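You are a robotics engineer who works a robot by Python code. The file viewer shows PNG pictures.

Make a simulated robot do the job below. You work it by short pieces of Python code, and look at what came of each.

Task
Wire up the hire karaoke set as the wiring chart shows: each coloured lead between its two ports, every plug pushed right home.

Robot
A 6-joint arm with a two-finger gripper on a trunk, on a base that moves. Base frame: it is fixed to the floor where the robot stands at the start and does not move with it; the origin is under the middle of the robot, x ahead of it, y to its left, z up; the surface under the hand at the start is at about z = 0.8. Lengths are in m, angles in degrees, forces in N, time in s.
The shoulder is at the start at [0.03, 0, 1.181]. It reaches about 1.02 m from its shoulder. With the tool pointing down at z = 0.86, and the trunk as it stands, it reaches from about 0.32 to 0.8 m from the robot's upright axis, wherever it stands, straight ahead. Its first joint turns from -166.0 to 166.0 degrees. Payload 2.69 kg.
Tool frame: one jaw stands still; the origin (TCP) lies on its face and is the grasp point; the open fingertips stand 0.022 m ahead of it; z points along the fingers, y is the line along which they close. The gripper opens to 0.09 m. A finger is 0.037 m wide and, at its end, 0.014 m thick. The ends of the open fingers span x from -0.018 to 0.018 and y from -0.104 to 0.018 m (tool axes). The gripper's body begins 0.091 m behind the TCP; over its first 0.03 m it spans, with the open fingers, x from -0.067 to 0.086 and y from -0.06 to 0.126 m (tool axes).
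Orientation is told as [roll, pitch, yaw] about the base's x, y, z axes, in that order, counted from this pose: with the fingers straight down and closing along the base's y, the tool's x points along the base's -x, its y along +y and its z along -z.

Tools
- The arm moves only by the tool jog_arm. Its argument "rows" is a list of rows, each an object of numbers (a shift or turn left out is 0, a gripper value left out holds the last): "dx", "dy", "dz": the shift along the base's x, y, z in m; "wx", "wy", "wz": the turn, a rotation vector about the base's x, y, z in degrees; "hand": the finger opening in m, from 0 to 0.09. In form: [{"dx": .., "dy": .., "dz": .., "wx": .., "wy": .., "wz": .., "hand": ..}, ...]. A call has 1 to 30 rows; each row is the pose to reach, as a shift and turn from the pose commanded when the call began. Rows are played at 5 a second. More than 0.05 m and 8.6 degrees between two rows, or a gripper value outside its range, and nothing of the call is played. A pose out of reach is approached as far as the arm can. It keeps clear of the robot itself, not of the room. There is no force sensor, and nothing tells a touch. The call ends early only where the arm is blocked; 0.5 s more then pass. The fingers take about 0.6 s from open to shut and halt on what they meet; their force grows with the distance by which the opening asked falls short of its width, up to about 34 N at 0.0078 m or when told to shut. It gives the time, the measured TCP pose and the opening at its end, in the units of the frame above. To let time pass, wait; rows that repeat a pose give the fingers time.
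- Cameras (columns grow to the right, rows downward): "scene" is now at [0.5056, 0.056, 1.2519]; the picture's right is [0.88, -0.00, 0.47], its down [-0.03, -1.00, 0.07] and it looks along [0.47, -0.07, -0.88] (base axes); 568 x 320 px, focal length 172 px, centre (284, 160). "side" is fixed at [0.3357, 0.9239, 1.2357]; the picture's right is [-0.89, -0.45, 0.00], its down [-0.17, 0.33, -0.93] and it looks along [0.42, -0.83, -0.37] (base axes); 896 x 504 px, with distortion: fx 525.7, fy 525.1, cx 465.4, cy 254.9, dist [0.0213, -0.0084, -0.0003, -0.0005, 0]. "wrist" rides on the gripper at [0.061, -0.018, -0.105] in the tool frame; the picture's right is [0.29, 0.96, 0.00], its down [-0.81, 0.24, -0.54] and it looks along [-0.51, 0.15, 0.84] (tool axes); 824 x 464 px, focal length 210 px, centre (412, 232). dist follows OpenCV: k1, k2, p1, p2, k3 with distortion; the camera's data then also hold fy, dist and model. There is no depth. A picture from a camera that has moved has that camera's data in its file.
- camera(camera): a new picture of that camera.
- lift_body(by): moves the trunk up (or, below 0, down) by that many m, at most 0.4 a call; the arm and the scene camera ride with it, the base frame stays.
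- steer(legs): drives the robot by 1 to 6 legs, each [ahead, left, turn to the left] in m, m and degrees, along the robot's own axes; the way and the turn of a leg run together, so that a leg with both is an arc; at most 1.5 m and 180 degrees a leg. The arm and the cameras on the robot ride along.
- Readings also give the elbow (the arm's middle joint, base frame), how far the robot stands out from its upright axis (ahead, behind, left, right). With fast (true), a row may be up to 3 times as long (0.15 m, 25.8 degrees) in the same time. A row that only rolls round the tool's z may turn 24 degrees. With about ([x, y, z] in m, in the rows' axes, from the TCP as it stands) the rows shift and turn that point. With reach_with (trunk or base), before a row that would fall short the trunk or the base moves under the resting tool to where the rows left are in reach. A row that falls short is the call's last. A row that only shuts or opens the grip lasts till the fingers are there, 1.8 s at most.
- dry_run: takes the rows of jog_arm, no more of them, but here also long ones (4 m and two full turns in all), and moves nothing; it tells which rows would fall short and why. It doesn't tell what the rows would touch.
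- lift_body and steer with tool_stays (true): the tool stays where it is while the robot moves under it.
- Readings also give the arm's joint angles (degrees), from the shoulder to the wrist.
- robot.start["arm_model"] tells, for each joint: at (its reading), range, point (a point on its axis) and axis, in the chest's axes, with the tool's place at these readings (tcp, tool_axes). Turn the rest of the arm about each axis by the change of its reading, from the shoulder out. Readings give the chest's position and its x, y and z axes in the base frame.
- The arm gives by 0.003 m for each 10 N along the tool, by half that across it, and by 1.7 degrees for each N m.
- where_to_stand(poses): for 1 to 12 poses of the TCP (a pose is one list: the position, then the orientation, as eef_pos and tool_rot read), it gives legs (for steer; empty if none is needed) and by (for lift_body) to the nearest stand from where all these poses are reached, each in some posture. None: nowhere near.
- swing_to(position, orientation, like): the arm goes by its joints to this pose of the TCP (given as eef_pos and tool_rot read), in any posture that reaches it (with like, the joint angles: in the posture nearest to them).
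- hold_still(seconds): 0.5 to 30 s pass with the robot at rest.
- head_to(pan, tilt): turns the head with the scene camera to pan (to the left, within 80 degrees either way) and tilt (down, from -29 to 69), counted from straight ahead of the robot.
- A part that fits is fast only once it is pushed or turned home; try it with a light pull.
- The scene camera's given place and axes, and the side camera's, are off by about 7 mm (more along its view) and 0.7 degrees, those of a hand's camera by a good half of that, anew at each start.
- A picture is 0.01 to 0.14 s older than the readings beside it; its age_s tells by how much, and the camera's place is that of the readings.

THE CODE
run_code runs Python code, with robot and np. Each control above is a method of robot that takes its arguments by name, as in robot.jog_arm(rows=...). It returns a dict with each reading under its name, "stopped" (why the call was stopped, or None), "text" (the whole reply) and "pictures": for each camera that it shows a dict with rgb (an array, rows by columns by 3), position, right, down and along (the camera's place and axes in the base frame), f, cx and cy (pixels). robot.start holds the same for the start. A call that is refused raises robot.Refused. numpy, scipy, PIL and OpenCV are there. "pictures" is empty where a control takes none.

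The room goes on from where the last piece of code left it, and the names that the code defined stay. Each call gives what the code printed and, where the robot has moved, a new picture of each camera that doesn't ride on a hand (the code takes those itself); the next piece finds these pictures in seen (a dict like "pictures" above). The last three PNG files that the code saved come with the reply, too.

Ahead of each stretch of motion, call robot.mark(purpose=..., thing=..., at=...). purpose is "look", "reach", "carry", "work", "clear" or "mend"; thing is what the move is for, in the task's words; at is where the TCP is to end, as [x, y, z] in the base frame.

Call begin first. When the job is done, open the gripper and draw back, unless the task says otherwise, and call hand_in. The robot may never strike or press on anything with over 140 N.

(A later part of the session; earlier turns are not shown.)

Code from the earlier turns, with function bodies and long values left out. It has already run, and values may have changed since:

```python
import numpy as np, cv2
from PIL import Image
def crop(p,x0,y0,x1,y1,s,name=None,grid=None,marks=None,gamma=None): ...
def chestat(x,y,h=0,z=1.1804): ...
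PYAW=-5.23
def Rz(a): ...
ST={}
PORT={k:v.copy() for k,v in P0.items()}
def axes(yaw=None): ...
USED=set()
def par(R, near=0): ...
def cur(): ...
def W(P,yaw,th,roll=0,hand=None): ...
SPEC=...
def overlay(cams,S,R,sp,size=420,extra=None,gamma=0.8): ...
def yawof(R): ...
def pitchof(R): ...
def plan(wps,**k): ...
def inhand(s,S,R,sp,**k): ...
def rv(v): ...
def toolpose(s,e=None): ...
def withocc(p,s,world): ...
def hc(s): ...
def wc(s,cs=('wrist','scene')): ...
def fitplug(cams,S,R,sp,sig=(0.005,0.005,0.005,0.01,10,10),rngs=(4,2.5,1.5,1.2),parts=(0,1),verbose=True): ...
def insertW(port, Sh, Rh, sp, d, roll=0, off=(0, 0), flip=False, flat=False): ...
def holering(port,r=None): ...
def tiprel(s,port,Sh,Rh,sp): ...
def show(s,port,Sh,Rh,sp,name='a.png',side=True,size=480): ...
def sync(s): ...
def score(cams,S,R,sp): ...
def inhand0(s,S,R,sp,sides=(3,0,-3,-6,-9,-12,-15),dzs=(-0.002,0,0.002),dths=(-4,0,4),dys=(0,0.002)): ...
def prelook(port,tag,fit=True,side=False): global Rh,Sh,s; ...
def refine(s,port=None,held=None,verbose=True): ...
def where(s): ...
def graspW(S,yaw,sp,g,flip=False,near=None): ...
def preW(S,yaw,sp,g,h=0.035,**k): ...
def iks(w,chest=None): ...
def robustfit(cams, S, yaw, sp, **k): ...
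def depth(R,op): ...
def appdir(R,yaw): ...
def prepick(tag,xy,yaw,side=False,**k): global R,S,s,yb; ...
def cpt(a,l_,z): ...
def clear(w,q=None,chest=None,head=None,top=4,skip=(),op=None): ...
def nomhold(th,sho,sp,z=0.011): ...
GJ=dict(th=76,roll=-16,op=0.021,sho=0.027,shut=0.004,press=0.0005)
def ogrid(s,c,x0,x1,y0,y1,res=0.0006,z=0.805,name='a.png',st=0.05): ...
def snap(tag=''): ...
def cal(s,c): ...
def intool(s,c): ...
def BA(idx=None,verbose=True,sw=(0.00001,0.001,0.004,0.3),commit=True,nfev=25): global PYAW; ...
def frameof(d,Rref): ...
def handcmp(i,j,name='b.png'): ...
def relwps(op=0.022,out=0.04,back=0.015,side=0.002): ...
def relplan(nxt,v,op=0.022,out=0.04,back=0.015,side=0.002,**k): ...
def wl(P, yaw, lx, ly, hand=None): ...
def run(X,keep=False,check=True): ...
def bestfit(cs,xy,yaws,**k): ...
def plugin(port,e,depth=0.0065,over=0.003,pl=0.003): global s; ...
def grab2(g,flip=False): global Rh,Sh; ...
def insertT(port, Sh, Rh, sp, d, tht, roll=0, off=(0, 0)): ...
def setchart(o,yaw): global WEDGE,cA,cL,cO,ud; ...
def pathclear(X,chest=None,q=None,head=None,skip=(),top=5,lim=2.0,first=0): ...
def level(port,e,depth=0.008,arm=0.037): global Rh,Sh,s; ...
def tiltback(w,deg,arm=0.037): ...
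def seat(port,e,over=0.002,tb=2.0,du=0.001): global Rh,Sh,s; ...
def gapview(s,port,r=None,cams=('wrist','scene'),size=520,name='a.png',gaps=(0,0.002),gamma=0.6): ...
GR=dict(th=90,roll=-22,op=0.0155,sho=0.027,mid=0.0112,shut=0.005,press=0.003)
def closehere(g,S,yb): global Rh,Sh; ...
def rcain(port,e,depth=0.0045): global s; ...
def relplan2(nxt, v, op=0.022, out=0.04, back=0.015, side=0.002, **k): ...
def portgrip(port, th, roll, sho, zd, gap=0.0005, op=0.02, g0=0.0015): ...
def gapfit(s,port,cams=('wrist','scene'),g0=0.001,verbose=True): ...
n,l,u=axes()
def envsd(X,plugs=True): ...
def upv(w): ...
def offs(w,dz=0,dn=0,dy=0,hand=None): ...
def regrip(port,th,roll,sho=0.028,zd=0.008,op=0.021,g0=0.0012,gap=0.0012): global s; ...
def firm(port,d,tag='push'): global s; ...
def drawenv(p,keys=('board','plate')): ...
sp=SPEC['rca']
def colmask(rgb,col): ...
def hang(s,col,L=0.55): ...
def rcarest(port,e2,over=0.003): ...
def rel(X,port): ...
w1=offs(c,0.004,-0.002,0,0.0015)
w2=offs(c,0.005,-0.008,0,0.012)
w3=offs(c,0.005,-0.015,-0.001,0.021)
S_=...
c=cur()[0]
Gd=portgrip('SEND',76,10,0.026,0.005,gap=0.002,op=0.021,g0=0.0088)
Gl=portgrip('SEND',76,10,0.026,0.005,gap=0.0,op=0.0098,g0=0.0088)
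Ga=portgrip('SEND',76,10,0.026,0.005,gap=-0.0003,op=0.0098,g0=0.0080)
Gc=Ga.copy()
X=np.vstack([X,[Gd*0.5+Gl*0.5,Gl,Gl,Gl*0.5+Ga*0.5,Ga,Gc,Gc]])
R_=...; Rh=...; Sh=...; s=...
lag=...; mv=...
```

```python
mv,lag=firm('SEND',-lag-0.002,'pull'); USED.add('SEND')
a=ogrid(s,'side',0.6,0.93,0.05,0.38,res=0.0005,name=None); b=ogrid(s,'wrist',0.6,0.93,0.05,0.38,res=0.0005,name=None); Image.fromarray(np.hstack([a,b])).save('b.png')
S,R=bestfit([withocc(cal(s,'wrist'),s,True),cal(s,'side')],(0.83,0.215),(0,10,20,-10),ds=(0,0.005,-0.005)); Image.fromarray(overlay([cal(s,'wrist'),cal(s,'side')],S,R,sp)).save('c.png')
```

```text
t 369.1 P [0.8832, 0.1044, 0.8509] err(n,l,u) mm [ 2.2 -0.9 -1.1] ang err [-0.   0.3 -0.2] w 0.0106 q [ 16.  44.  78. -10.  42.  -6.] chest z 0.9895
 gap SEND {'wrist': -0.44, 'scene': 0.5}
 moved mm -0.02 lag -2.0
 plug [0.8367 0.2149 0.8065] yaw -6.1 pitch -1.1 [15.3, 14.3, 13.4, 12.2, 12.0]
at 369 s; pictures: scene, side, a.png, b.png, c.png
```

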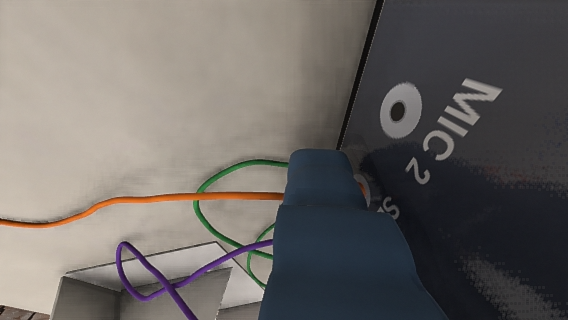

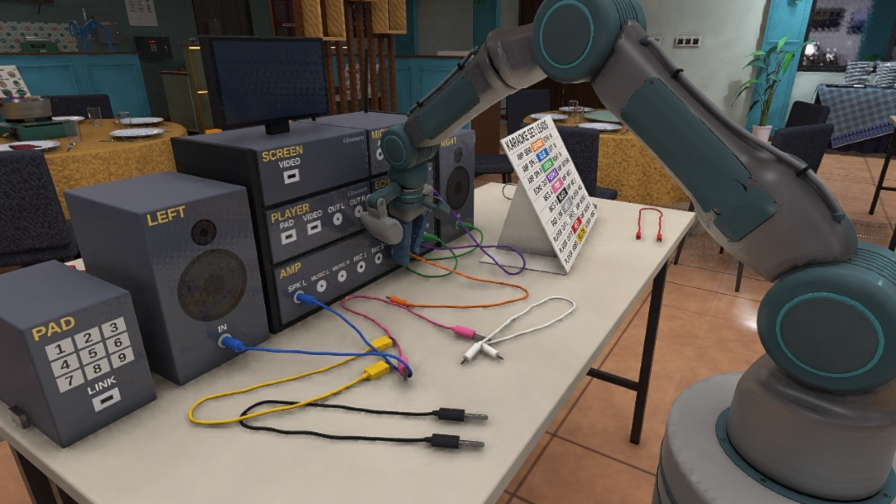

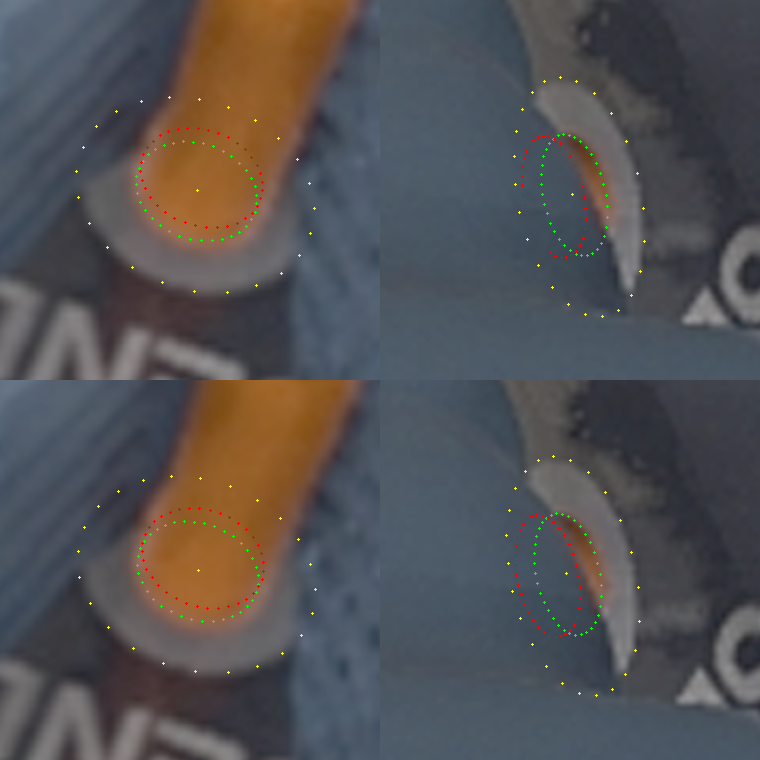

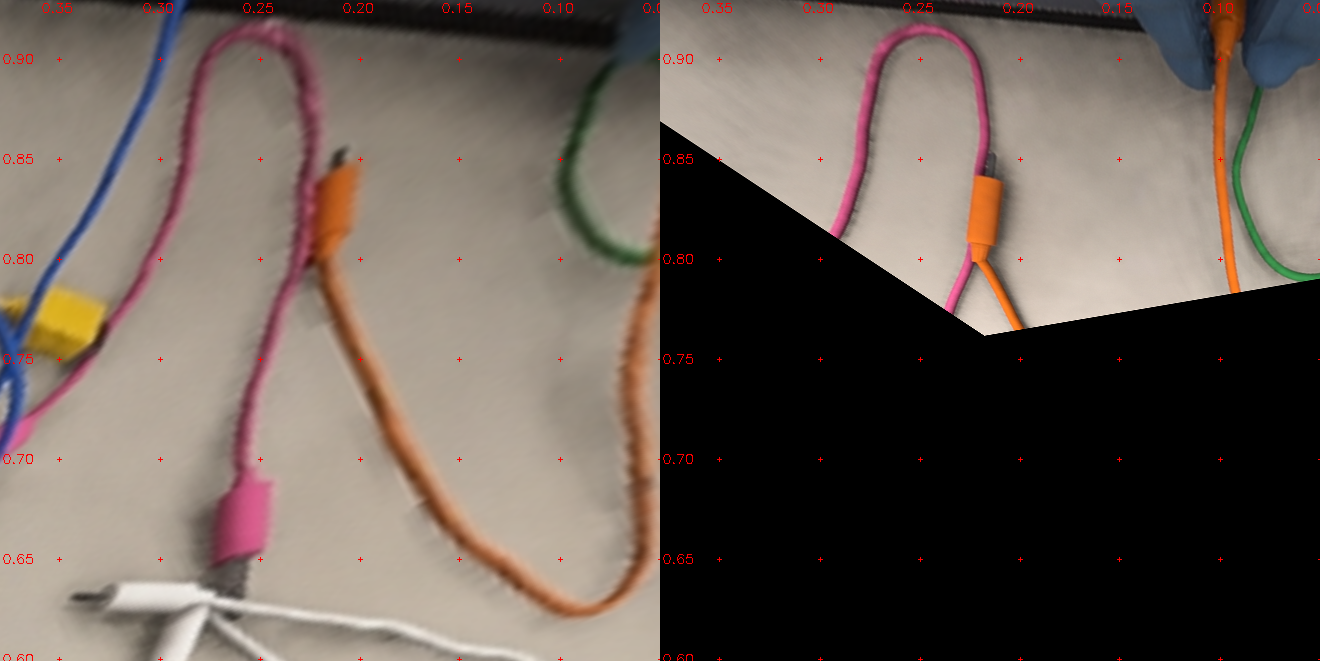

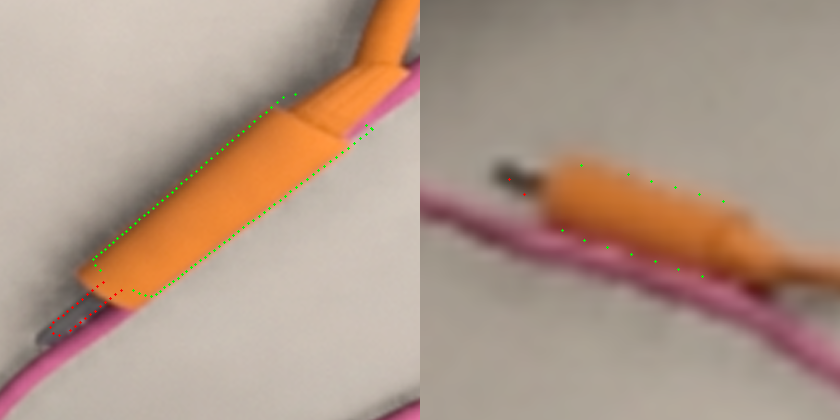

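```python
S=np.array([0.839,0.2145,0.8062]); yb=-6
pre=preW(S,yb,sp,GR,near=0); A,G,R_=graspW(S,yb,sp,GR,near=0); G[:3]+=axes(yb)[1]*-0.02; print(clear(G,iks(G)[0],skip=('table',)))
X=relplan2([W([0.83,0.155,0.885],-5,83,-6,0.0155),pre],v=[0.16,0.12],op=0.02,out=0.036,back=0.010)
if pathclear(X,first=4):
    robot.mark(purpose='reach',thing='orange lead, second plug',at=[float(v) for v in G[:3]])
    run(X); prepick('orange2 pre',S[:2],yb); gapfit(s,'SEND'); Image.fromarray(s['wrist']['rgb']).save('b.png'); where(s)
```

```text
[(43.0, 'body', 'SEND'), (46.7, 'mov', 'SEND'), (54.5, 'j5', 'stack'), (60.5, 'teal', 'SEND')]
rows 12 ok True qmin [ 16.  40.  77. -10.  42. -27.] qmax [20. 45. 82. 24. 63. -6.] step [1. 2. 1. 7. 4. 5.] end [ 20.  43.  82.  24.  63. -27.] err 0.0
 clear [(5.2, 'fix', 'SEND', 4), (11.0, 'teal', 'stack', 4), (11.2, 'mov', 'SEND', 4), (11.4, 'fix', 'stack', 4), (14.7, 'mov', 'stack', 4)]
t 372.4 P [0.8107, 0.2057, 0.8549] err(n,l,u) mm [-0.2  0.9 -1.5] ang err [ 0.  -0.1  0. ] w 0.0154 q [ 20.  42.  82.  24.  63. -27.] chest z 0.9875
 plug [0.8391 0.2148 0.8085] yaw -6.4 pitch 0.4 scores [17.3, 17.2, 17.1, 16.9, 3.1]
 gap SEND {'wrist': 1.0, 'scene': 1.0}
 tool [0.811  0.2066 0.8559] cmd None par [ -6.   89.9 -22.2] w 0.0154
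at 372 s; pictures: scene, side, a.png, b.png
```

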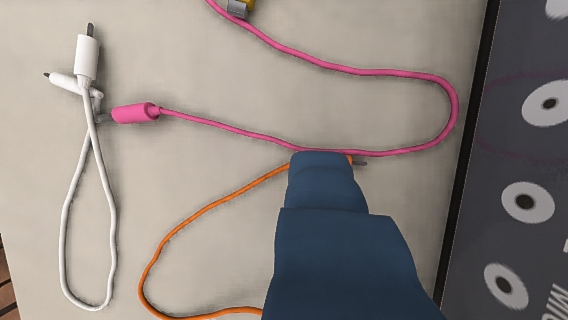

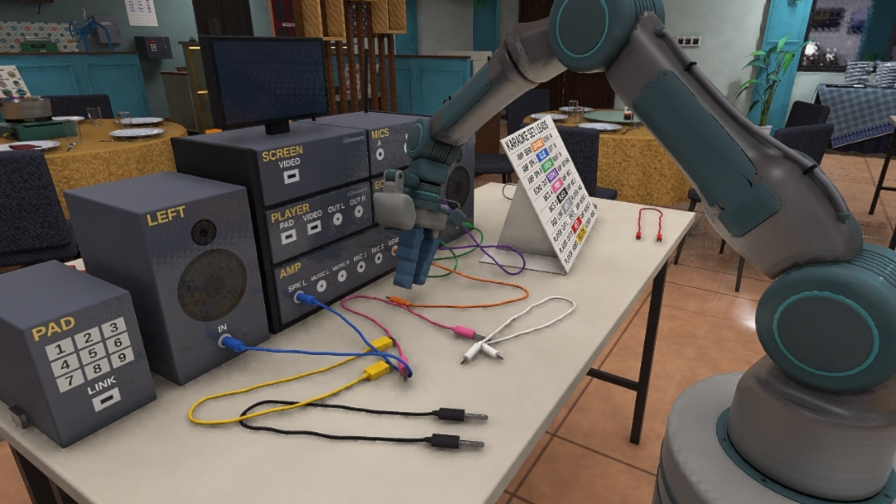

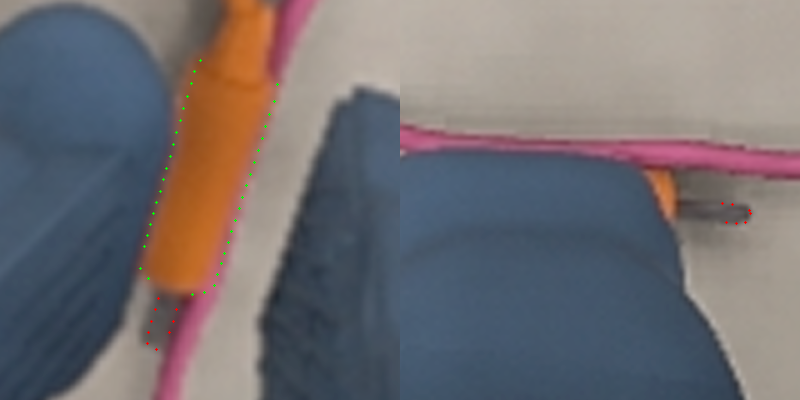

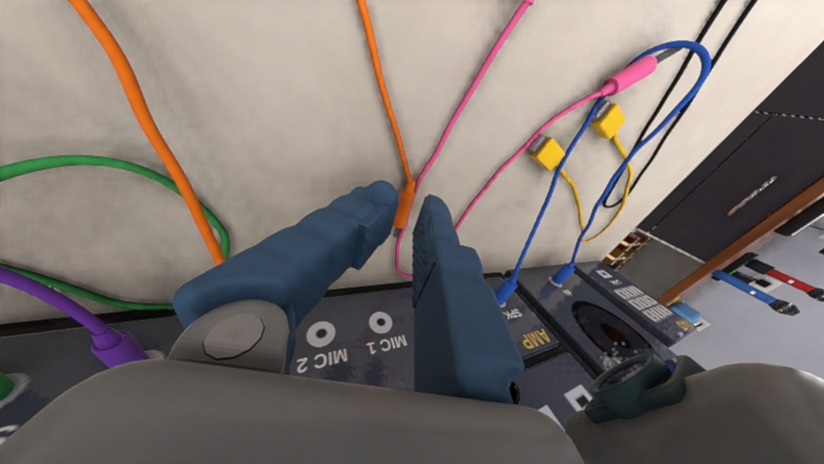

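```python
sync(s); A,G,R_=graspW(S,yb,sp,dict(GR,gap=0.002),near=0); a_,l_,_=axes(yb)
dz=0.0016; A[2]+=dz; A[:3]-=l_*dz*np.tan(np.radians(22)); A0=A.copy(); A0[:3]+=appdir(R_,yb)*0.014
B=A.copy(); B[:3]-=l_*0.022; B[2]-=0.0005; B[3]+=2
X=plan([A0,A,A,B],v=[0.07,0.04,0.04,0.04],w=25,ta=0.25); X[:,6]=GR['op']
print(A.round(4),depth(R_,0.0155))
if pathclear(X,skip=('table',)):
    run(X,keep=True); s=snap('orange2 slid'); refine(s,verbose=False); where(s)
    S,R=robustfit(wc(s),(S-l_*0.02)[:2],yb+2,sp,zs=0.002,ps=2); yb=yawof(R); P_,R_=toolpose(s); print('in tool',(R_.T@(S-P_)*1000).round(1),(R_.T@(S-R[:,0]*0.031-P_)*1000).round(1))
    Image.fromarray(overlay(wc(s),S,R,sp,420)).save('a.png'); Image.fromarray(s['wrist']['rgb']).save('b.png')
```

```text
[  0.8124   0.2191   0.8255  -6.3993  90.     -22.       0.0155] (np.float64(0.020398044800469323), np.float64(0.023601037977928882))
rows 8 ok True qmin [ 19.  42.  82.  24.  59. -30.] qmax [ 21.  46.  84.  25.  63. -27.] step [1. 1. 1. 0. 1. 1.] end [ 21.  46.  82.  24.  61. -30.] err 0.0
 clear [(46.3, 'mov', 'SEND', 7), (46.7, 'body', 'SEND', 7), (52.4, 'j5', 'stack', 7), (60.9, 'teal', 'stack', 7), (65.8, 'teal', 'SEND', 7)]
t 374.6 P [0.8103, 0.1959, 0.8263] err(n,l,u) mm [ 0.5 -1.3  1.3] ang err [0.2 0.3 0.2] w 0.0154 q [ 21.  46.  82.  24.  61. -30.] chest z 0.9875
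 tool [0.8099 0.196  0.8252] cmd [0.8099 0.1973 0.825 ] par [ -4.2  90.2 -21.8] w 0.0154
 plug [0.8434 0.1943 0.8063] yaw -3.6 pitch 0.3 scores [21.8, 18.8, 15.1, 13.6, 12.0]
in tool [-33.5  -6.3  17.8] [-2.6 -6.7 17.9]
at 375 s; pictures: scene, side, a.png, b.png
```

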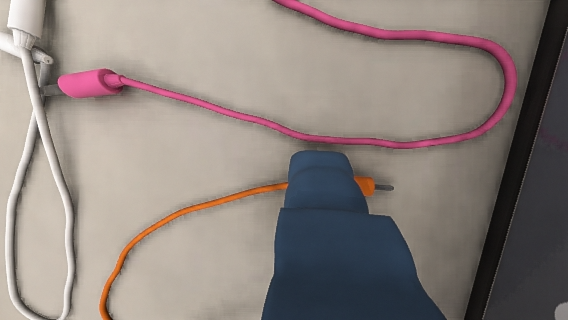

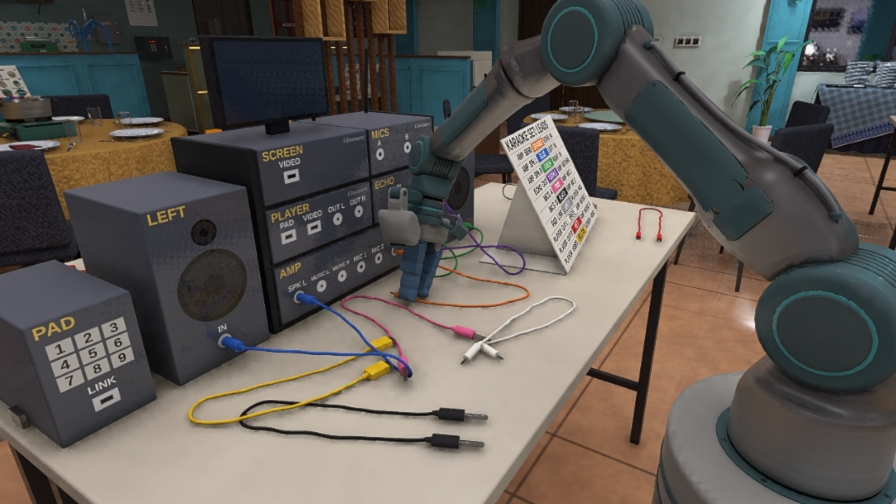

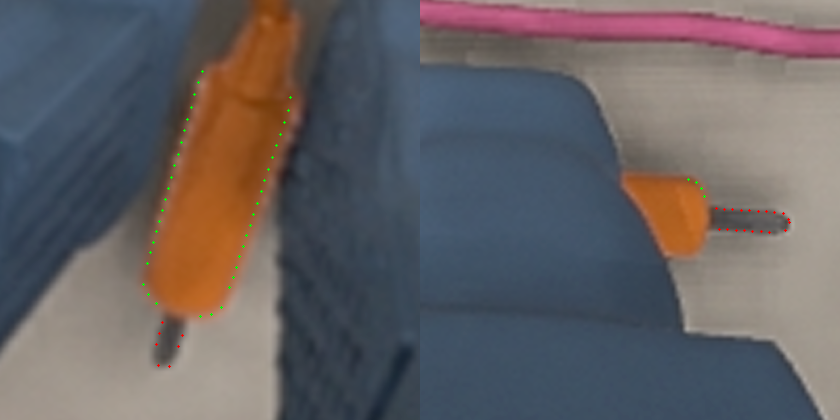

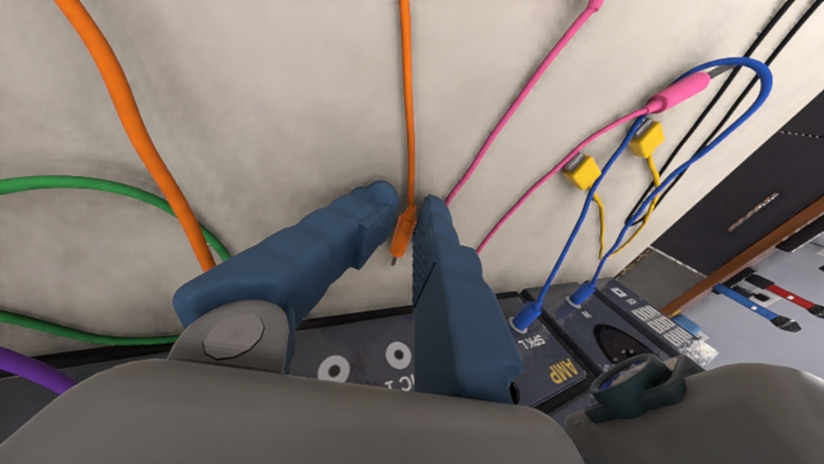

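```python
def closeat(g,S,yb):
    global Sh,Rh
    sync(s); c=cur()[0]; A,G,R_=graspW(S,yb,sp,g,near=ST['yaw']); r0=G*0.7+c*0.3; r0[2]=c[2]-0.001; r0[:3]+=axes(yb)[1]*0.0005; r0[6]=c[6]; r1=G*0.6+r0*0.4; r1[6]=c[6]; rows=[r0,r1]
    for h in (g['mid'],g['mid'],g['shut'],g['shut'],0.0015,0.0015):
        q=G.copy(); q[6]=h; rows.append(q)
    r=run(np.array(rows),keep=True); Sh=R_.T@(S-np.array(r['eef_pos'])); Sh[1]=-sp.get('r',sp.get('w')); Rh=R_.T@Rz(yb); return r
r=closeat(GR,S,yb); s=snap('orange2 closed'); print((Sh*1000).round(1)); Sh,Rh=inhand0(s,Sh,Rh,sp,sides=(3,0,-3,-6),dzs=(-0.002,0,0.002))
Image.fromarray(overlay(hc(s),Sh,Rh,sp,420)).save('b.png')
if r['width']>0.0068 and Sh[2]<0.0155:
    c=cur()[0]; w1=c.copy(); w1[:3]+=[-0.003,-0.004,0.02]
    w=insertT('EIN',Sh,Rh,sp,-0.005,78,8); w0=w.copy(); w0[:3]+=-n*0.03+[0,0.006,-0.004]
    X=plan([w1,W([0.805,0.14,0.91],-4,84,-6),w0,w],v=[0.07,0.16,0.14,0.08])
    if pathclear(X,skip=('table',)):
        robot.mark(purpose='carry',thing='orange plug to ECHO IN',at=[float(v) for v in w[:3]])
        run(X); e=prelook('EIN','EIN pre')
```

```text
t 381.1 P [0.8172, 0.1963, 0.8204] err(n,l,u) mm [ 0.8 -1.7  3. ] ang err [ 0.1 -0.1 -0.3] w 0.008 q [ 20.  47.  80.  24.  62. -31.] chest z 0.9897
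[-26.2  -5.6  12.9]
 scores [20.6, 18.3, 11.8]
 fit n [(41, 14), (0, 29)] med res 0.17 sig [0.16 0.08 0.15] [0.  0.7 0.5]
 in hand S [-30.6  -5.1  13.1] theta 90.4 side -1.3 tip [-44.   -5.5  12.9]
rows 11 ok True qmin [ 19.  34.  73.  -6.  53. -31.] qmax [ 21.  48.  83.  24.  62. -14.] step [0. 3. 3. 6. 2. 3.] end [ 19.  38.  73.  -6.  56. -14.] err 0.0
 clear [(25.3, 'teal', 'stack', 10), (29.5, 'fix', 'stack', 10), (31.9, 'mov', 'stack', 10), (36.9, 'mov', 'EOUT', 10), (38.3, 'body', 'SEND', 0)]
t 383.8 P [0.8575, 0.083, 0.9583] err(n,l,u) mm [ 1.  -1.1 -0.6] ang err [ 0.3 -0.3 -0.1] w 0.008 q [ 20.  37.  74.  -5.  55. -14.] chest z 0.9898
 rings wMUSL:40/0.09 wMUSR:40/0.10 wMIC1:40/0.11 wMIC2:40/0.07 wPVID:19/0.27 wOUTL:40/0.07 wOUTR:40/0.06 wEIN:16/0.06 sMIC2:39/0.10 sEIN:19/0.08 e [-0.3  0.7  0.1] [0.05 0.01 0.02] dport [-0.13 -0.09 -0.03]
 tip rel. port (in,left,up) mm [-4.18  0.22  0.07] axis yaw,pitch,roll [  2.   12.6 -28.1]
 fit n [(44, 14), (3, 27)] med res 0.23 sig [0.12 0.09 0.16] [0.  0.6 0.4]
 in hand S [-30.6  -5.1  12.3] theta 87.8 side -0.1 tip [-44.   -5.2  12.9]
 tip rel. port (in,left,up) mm [-4.2   0.54  0.11] axis yaw,pitch,roll [  2.9   9.9 -28.5]
at 384 s; pictures: scene, side, b.png, a.png
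```

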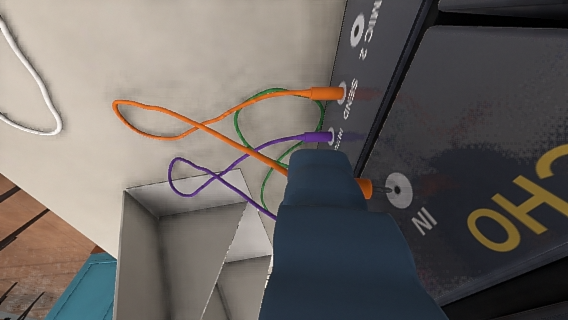

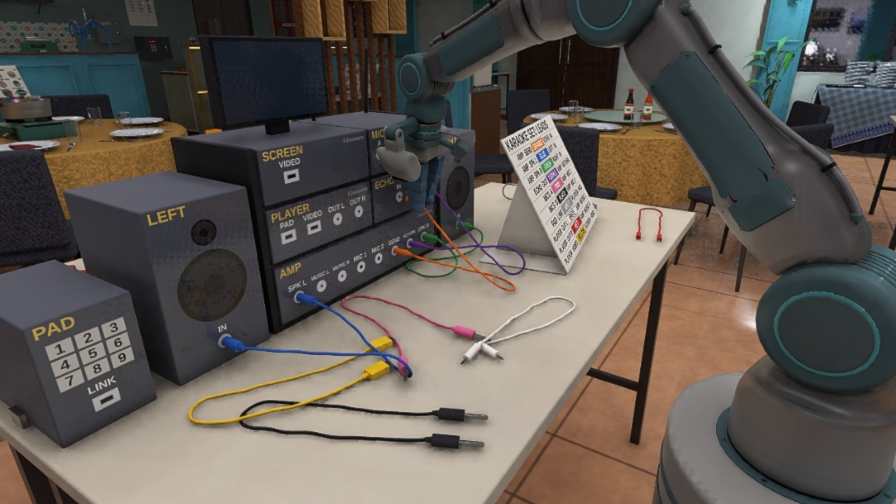

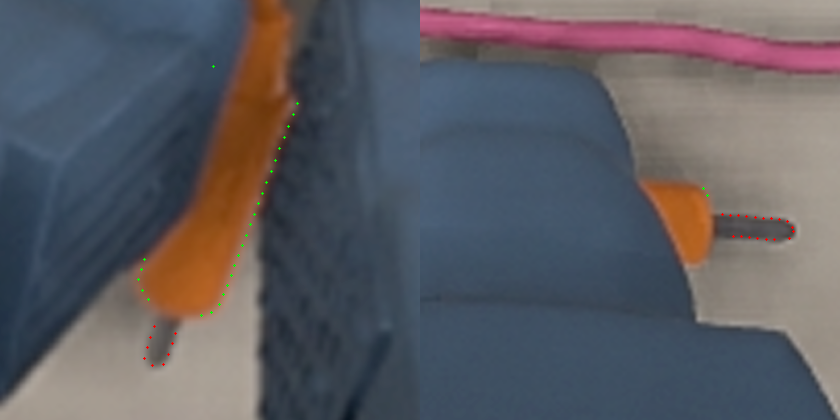

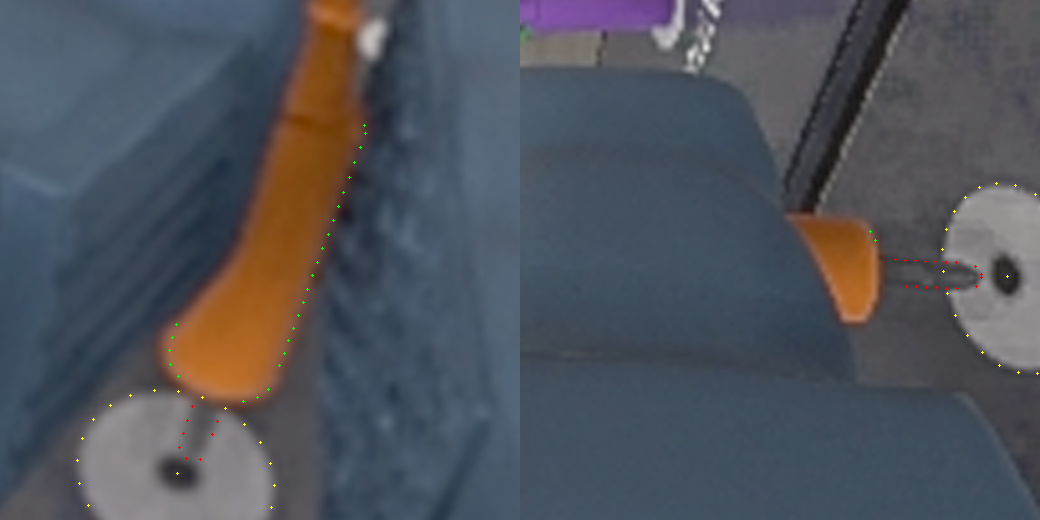

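```python
def rcarest(port,e2,over=0.003):
    e3=level(port,e2)
    if e3[0]<0.0045 or s['r']['width']<0.004: print('LEVEL?'); show(s,port,Sh,Rh,sp,side=False,size=420,name='a.png'); return None,e3
    lag0=(ST['cmd'][0]-toolpose(s)[0])@axes()[0]; print(' lag0 %.1f'%(lag0*1000))
    e4=seat(port,e3,over=0.0068-lag0,tb=0.5,du=0.0); lag=(ST['cmd'][0]-toolpose(s)[0])@axes()[0]; gapview(s,port,name='a.png',size=420); gapfit(s,port,g0=0.0005)
    return lag,e4
e=(e+np.array([-0.00418,0.00022,0.00007]))/2
res=rcain('EIN',e); print(res)
```

```text
t 385.0 P [0.8636, 0.0832, 0.9596] err(n,l,u) mm [-2.6  1.2  1.3] ang err [0. 0. 0.] w 0.008 q [ 19.  38.  72.  -5.  56. -14.] chest z 0.9893
 tip rel. port (in,left,up) mm [ 2.71  0.37 -0.08] axis yaw,pitch,roll [  2.8   9.9 -28.5]
 in hand S [-30.6  -4.7  12.4] theta 88.9 side 0.8 tip [-44.   -4.5  12.6]
 slip mm -0.0
t 386.2 P [0.8695, 0.0837, 0.9625] err(n,l,u) mm [-2.1  0.8 -2.3] ang err [ 0.   0.7 -0.2] w 0.0076 q [ 19.  39.  70.  -5.  58. -14.] chest z 0.9893
 fit n [(34, 0), (0, 0)] med res 0.10 sig [1.18 0.6  0.81] [0.  1.8 1.2]
 in hand S [-29.   -5.   15.5] theta 82.8 side -0.1 tip [-42.3  -5.   17.2]
 tip rel. port (in,left,up) mm [ 5.99  1.04 -0.83] axis yaw,pitch,roll [  2.1   4.4 -28.8]
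 lag0 3.3
t 387.8 P [0.8798, 0.0838, 0.9661] err(n,l,u) mm [-2.6  1.8  1.4] ang err [-0.3  0.7 -0.1] w 0.0047 q [ 19.  41.  67.  -5.  59. -14.] chest z 0.9892
 fit n [(23, 0), (0, 0)] med res 0.11 sig [1.18 0.68 0.96] [0.  1.6 1.2]
 in hand S [-27.1  -5.4  17.6] theta 78.9 side 0.5 tip [-40.2  -5.2  20.2]
 tip rel. port (in,left,up) mm [15.33  1.11 -1.24] axis yaw,pitch,roll [  1.9   0.6 -28.8]
 pressing by mm 3.4 [(2.8, 'teal', 'stack'), (7.2, 'fix', 'stack'), (9.6, 'mov', 'stack')]
 gap EIN {'wrist': -0.16, 'scene': 0.5}
(np.float64(0.0033946045126659725), array([ 0.0153,  0.0011, -0.0012]))
at 388 s; pictures: scene, side, c.png, a.png
```

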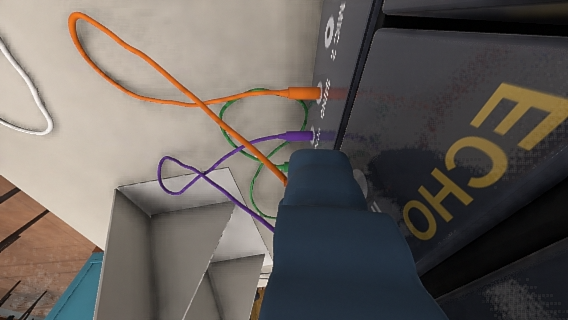

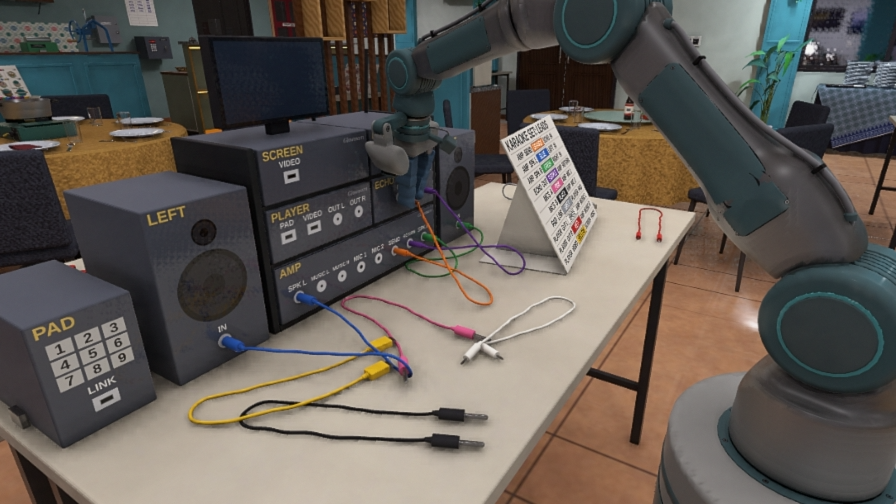

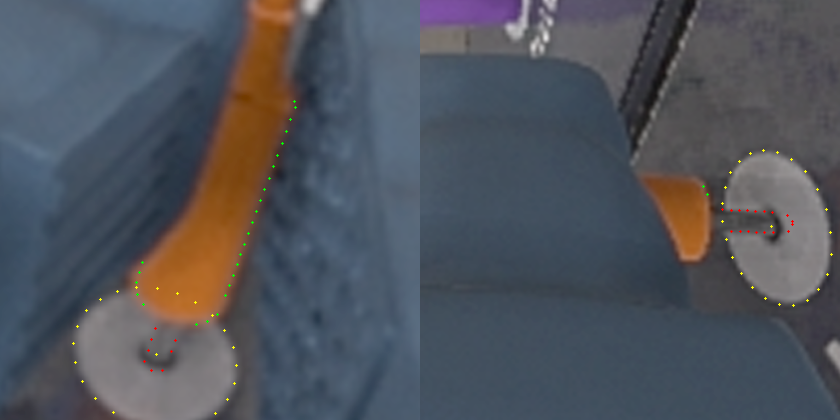

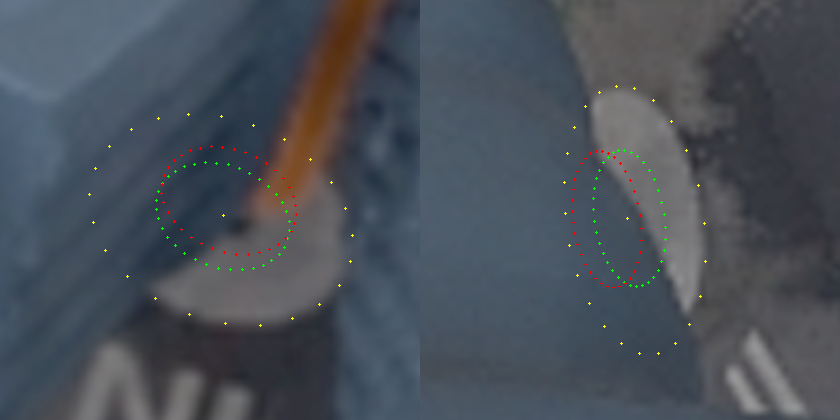

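```python
robot.mark(purpose='mend',thing='orange plug in ECHO IN',at=[0.876,0.082,0.959])
P_,R_=toolpose(s); c=np.r_[P_,par(R_),0.021]; w1=offs(c,0,-0.0005,0.0003,0.012); w2=offs(c,-0.002,-0.003,0.002,0.021)
run(np.array([w1,w2])); s=snap('EIN stuck'); refine(s); where(s)
def stuckfit(s,port,name='a.png'):
    # plug whose pin passes through the hole: depth, yaw and pitch by best edge score
    n,l,u=axes(); cs=wc(s); best=[]
    for g in np.arange(0.0,0.0115,0.001):
        for dy in (-4,-2,0,2,4):
            for dp in (-2,0,2,4,6,9):
                R_=Rz(PYAW+dy)@rv([0,-np.radians(dp),0]); S_=PORT[port]+n*0.001-R_[:,0]*(g+0.001); best.append((score(cs,S_,R_,sp),g,dy,dp,S_,R_))
    best.sort(key=lambda b:-b[0]); print([(round(float(b[0]),1),round(b[1]*1000,1),b[2],b[3]) for b in best[:6]]); b=best[0]
    Image.fromarray(np.vstack([overlay(cs,b[4],b[5],sp,420,extra=holering(port)),gapview(s,port,name=None,size=420,gaps=(b[1],b[1]+0.002))])).save(name); return b
b=stuckfit(s,'EIN')
```

```text
t 388.7 P [0.8757, 0.0876, 0.9635] err(n,l,u) mm [-0.7  1.7  0.2] ang err [-0.2  0.1 -0. ] w 0.0206 q [ 19.  40.  68.  -5.  58. -13.] chest z 0.9896
 rings wMUSL:40/0.09 wMUSR:40/0.09 wMIC1:40/0.11 wMIC2:40/0.10 wPPAD:24/0.21 wPVID:36/0.38 wOUTL:40/0.09 wOUTR:40/0.07 sMIC2:40/0.13 e [ 0.1  0.  -1.3] [ 0.04  0.03 -0.21] dport [0. 0. 0.]
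 tool [0.876  0.0872 0.9628] cmd None par [-4.5 78.4  7.9] w 0.0206
[(12.1, np.float64(6.0), 0, -2), (11.9, np.float64(6.0), 0, 0), (11.8, np.float64(7.0), 0, -2), (11.7, np.float64(6.0), 0, 2), (11.6, np.float64(7.0), 0, 0), (11.5, np.float64(6.0), 0, 4)]
at 389 s; pictures: scene, side, a.png
```

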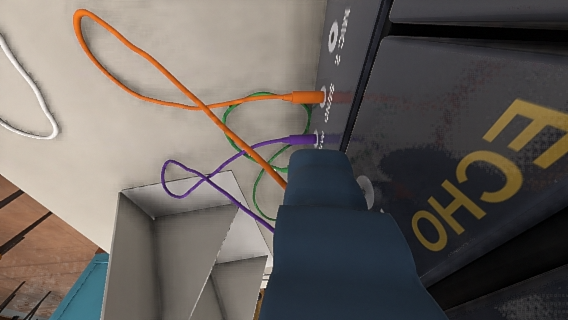

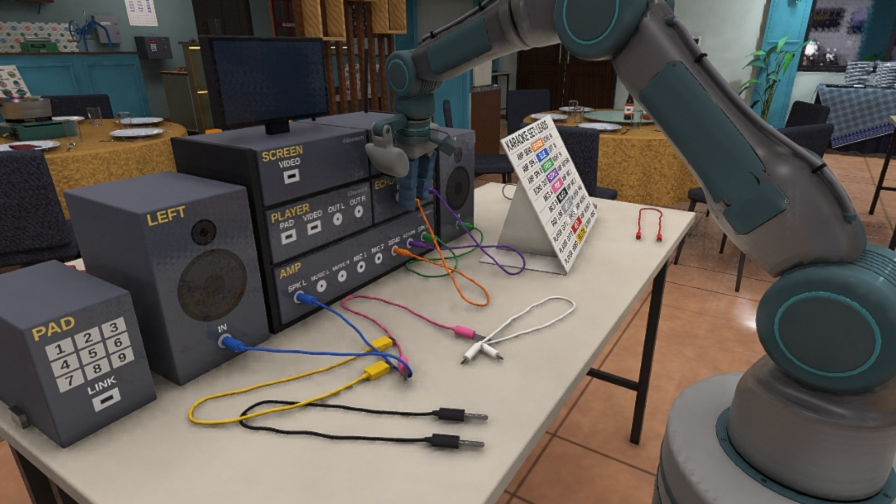

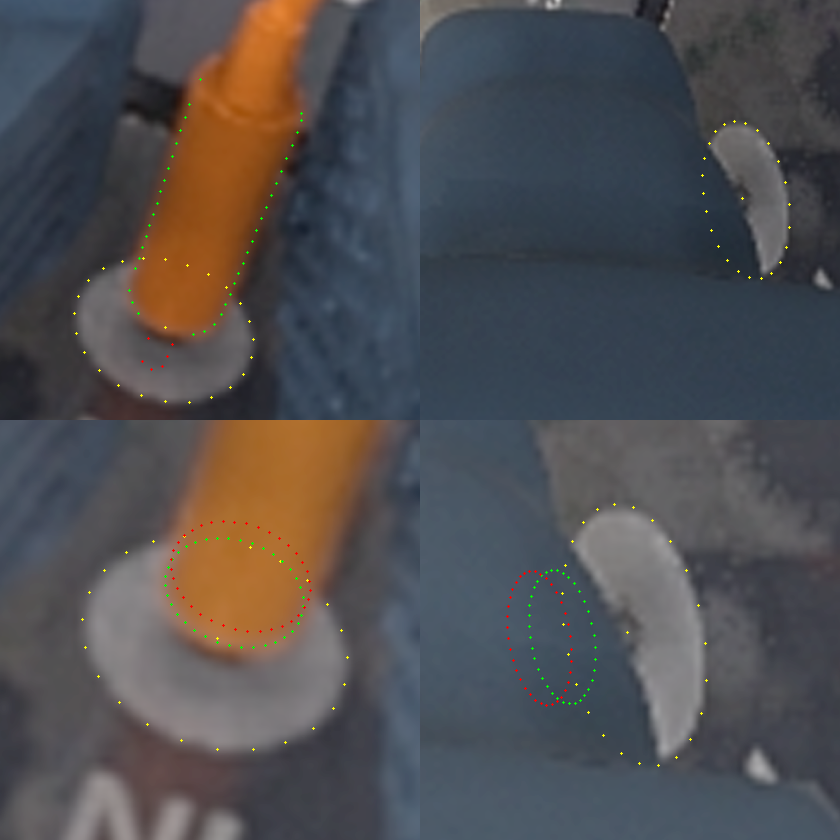

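```python
regrip('EIN',76,8,sho=0.026,zd=0.005,op=0.021,g0=0.006,gap=0.002)
robot.mark(purpose='work',thing='push orange plug home in ECHO IN',at=[float(v) for v in cur()[0][:3]+n*0.006])
mv,lag=firm('EIN',0.012); print(clear(np.r_[toolpose(s)[0],par(toolpose(s)[1]),0.0106],top=3))
```

```text
rows 5 ok True qmin [ 19.  39.  68.  -5.  54. -13.] qmax [ 19.  40.  71.  -5.  58. -12.] step [0. 1. 2. 0. 2. 1.] end [ 19.  39.  71.  -5.  54. -12.] err 0.0
 clear [(8.8, 'teal', 'stack', 0), (10.9, 'fix', 'stack', 0), (13.6, 'mov', 'stack', 0), (24.6, 'head', 'stack', 0), (24.8, 'body', 'stack', 0)]
t 389.8 P [0.8737, 0.0834, 0.9593] err(n,l,u) mm [-0.4  0.1 -0.8] ang err [0.3 0.2 0.2] w 0.0103 q [ 19.  38.  72.  -5.  54. -13.] chest z 0.9896
 tool [0.8738 0.0839 0.9602] cmd [0.874  0.0833 0.9601] par [-5.1 76.   8.1] w 0.0103
t 390.7 P [0.8786, 0.0837, 0.961] err(n,l,u) mm [-7.5  0.8  0.9] ang err [0.2 0.6 0.3] w 0.0103 q [ 19.  40.  69.  -5.  56. -13.] chest z 0.9895
 gap EIN {'wrist': 0.62, 'scene': 0.5}
 moved mm 5.29 lag 7.0
[(6.0, 'teal', 'stack'), (6.5, 'fix', 'stack'), (9.8, 'mov', 'stack')]
at 391 s; pictures: scene, side, a.png
```

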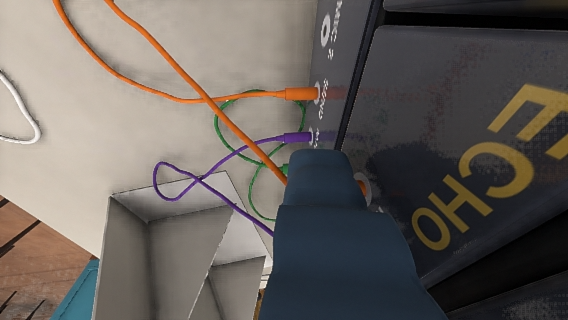

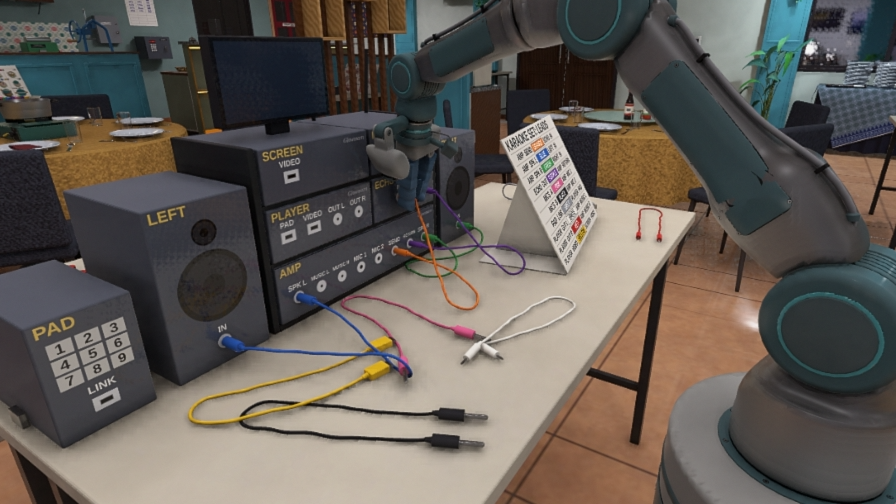

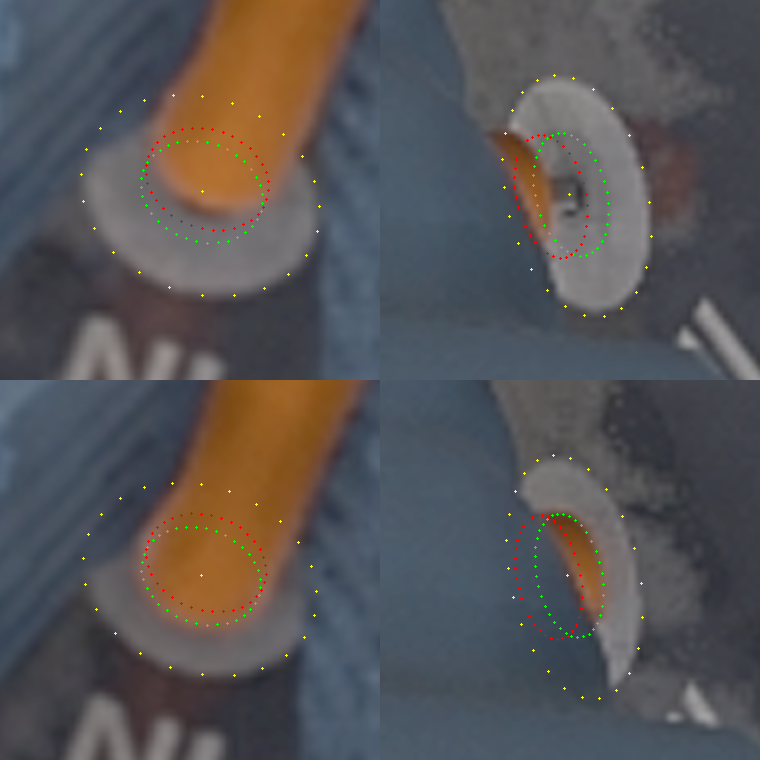

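```python
mv,lag=firm('EIN',-lag-0.002,'pull'); USED.add('EIN')
sp=SPEC['jack']
a=ogrid(s,'side',0.48,0.95,0.2,0.7,res=0.0006,name='b.png')
crop(s['side'],170,300,520,470,4,name='c.png')
for xy in ((0.573,0.445),(0.558,0.49)):
    S,R=bestfit([cal(s,'side')],xy,(-165,-155,-175),ds=(0,0.004,-0.004))
```

```text
t 391.9 P [0.8785, 0.0836, 0.9607] err(n,l,u) mm [1.4 0.7 0.6] ang err [0.4 0.1 0.3] w 0.0103 q [ 19.  39.  70.  -5.  55. -13.] chest z 0.9901
 gap EIN {'wrist': 0.76, 'scene': 0.5}
 moved mm -0.09 lag -1.9
 plug [0.5754 0.4468 0.8074] yaw -161.3 pitch 0.9 [21.9, 21.9, 21.9, 21.9, 21.9]
 plug [0.5593 0.4925 0.8077] yaw -160.6 pitch -0.4 [21.9, 21.9, 21.9, 21.9, 21.9]
at 392 s; pictures: scene, side, a.png, b.png, c.png
```

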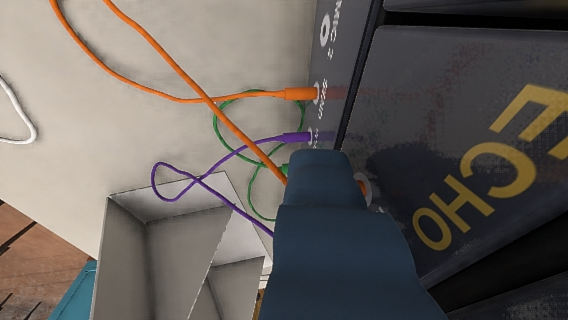

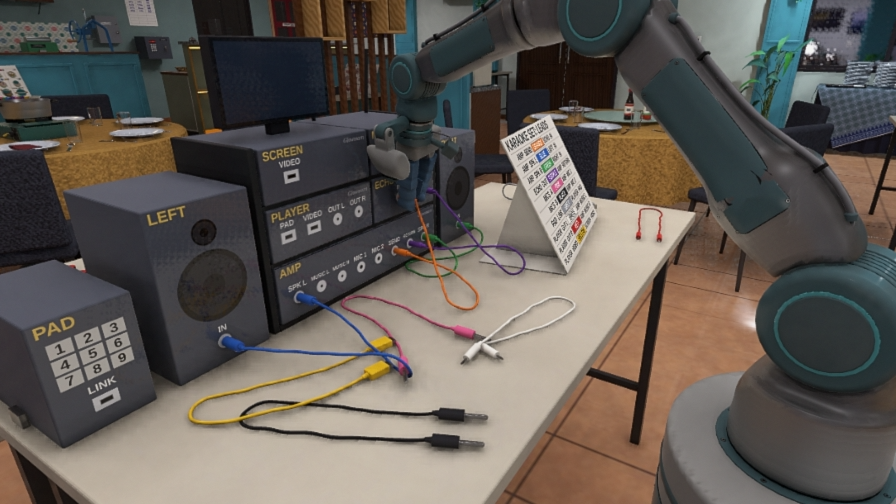

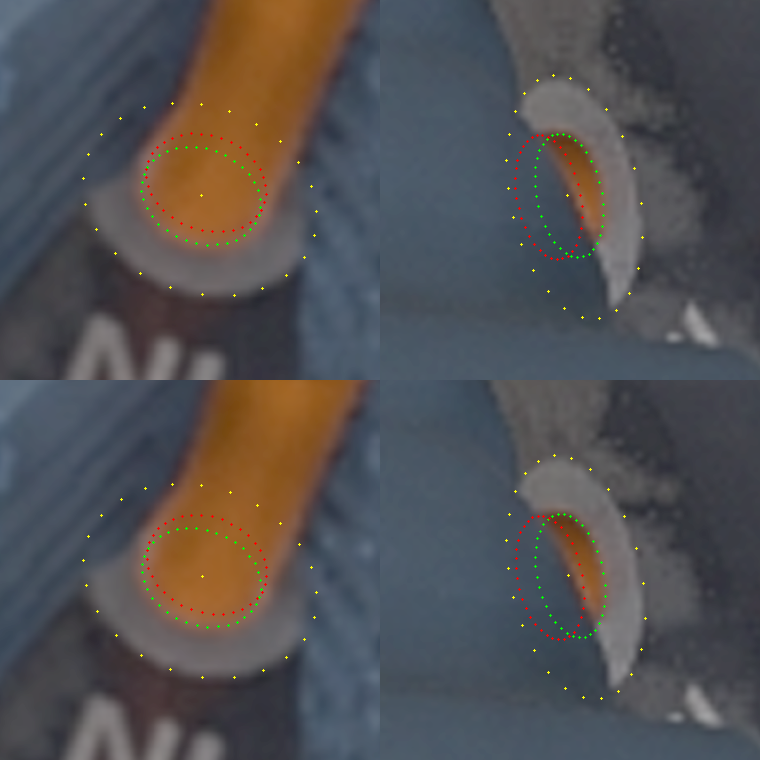

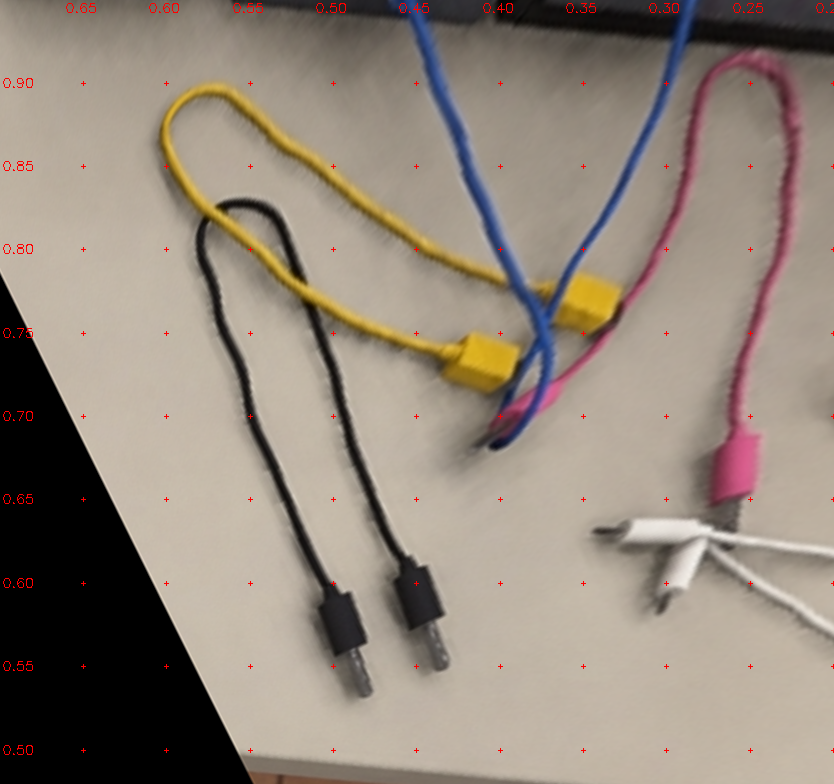

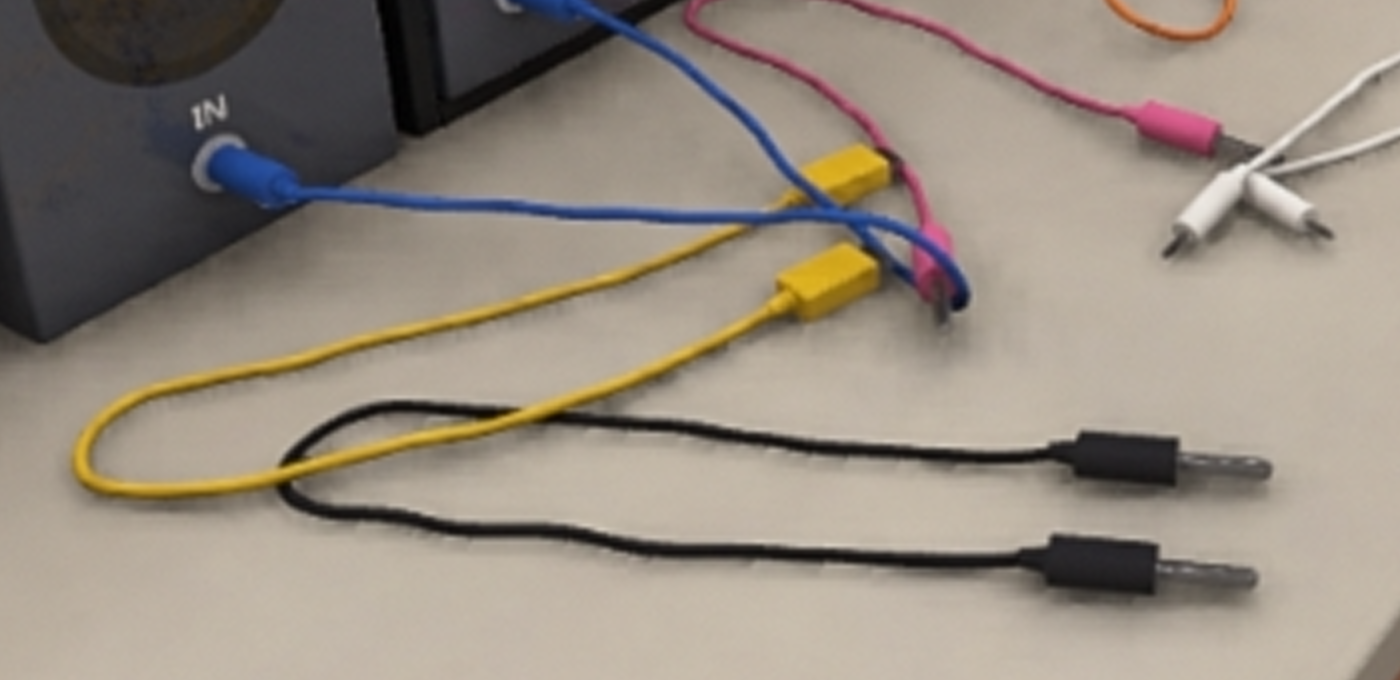

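```python
S=np.array([0.5754,0.4468,0.8074]); yb=-161.3
A,G,R_=graspW(S,yb,sp,GJ,near=-160); Shn,Rhn=nomhold(76,0.027,sp)
wM=insertW('MIC2',Shn,Rhn,sp,0.0298,12); wB=insertW('MB',Shn,Rhn,sp,0.0298,0)
for by in (0.337,0.42,0.46,0.5,0.55):
    ch=chestat(0.178,by,0,0.99); print(by,[[z.round(0).tolist() for z in iks(w,ch) if z[4]>0] for w in (G,wM,wB)])
for roll in (0,8,16,24):
    w=insertW('MIC2',Shn,Rhn,sp,0.0298,roll); print(roll,clear(w,iks(w,chestat(0.178,0.47,0,0.99))[0],chestat(0.178,0.47,0,0.99),op=0.02))
```

```text
0.337 [[[-24.0, 28.0, 117.0, -18.0, 52.0, -159.0]], [[11.0, 44.0, 80.0, -15.0, 42.0, 3.0]], [[24.0, 42.0, 51.0, 5.0, 74.0, -20.0]]]
0.42 [[[-14.0, 26.0, 122.0, -22.0, 48.0, -165.0]], [[18.0, 47.0, 74.0, -12.0, 43.0, -7.0]], [[30.0, 53.0, 30.0, 6.0, 85.0, -25.0]]]
0.46 [[[-9.0, 25.0, 123.0, -25.0, 46.0, -168.0]], [[22.0, 49.0, 70.0, -10.0, 45.0, -11.0]], []]
0.5 [[[-4.0, 24.0, 124.0, -27.0, 45.0, -171.0]], [[25.0, 51.0, 66.0, -9.0, 46.0, -15.0]], []]
0.55 [[], [[28.0, 55.0, 58.0, -7.0, 50.0, -21.0]], []]
0 [(5.0, 'fix', 'stack'), (5.5, 'teal', 'stack'), (7.9, 'mov', 'SEND'), (8.3, 'mov', 'stack')]
8 [(5.0, 'fix', 'stack'), (5.5, 'teal', 'stack'), (8.3, 'mov', 'stack'), (9.3, 'mov', 'SEND')]
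16 [(5.0, 'fix', 'stack'), (5.5, 'teal', 'stack'), (8.3, 'mov', 'stack'), (10.6, 'mov', 'SEND')]
24 [(5.0, 'fix', 'stack'), (5.5, 'teal', 'stack'), (8.3, 'mov', 'stack'), (13.2, 'mov', 'SEND')]
at 392 s; pictures: none, as the robot has not moved
```

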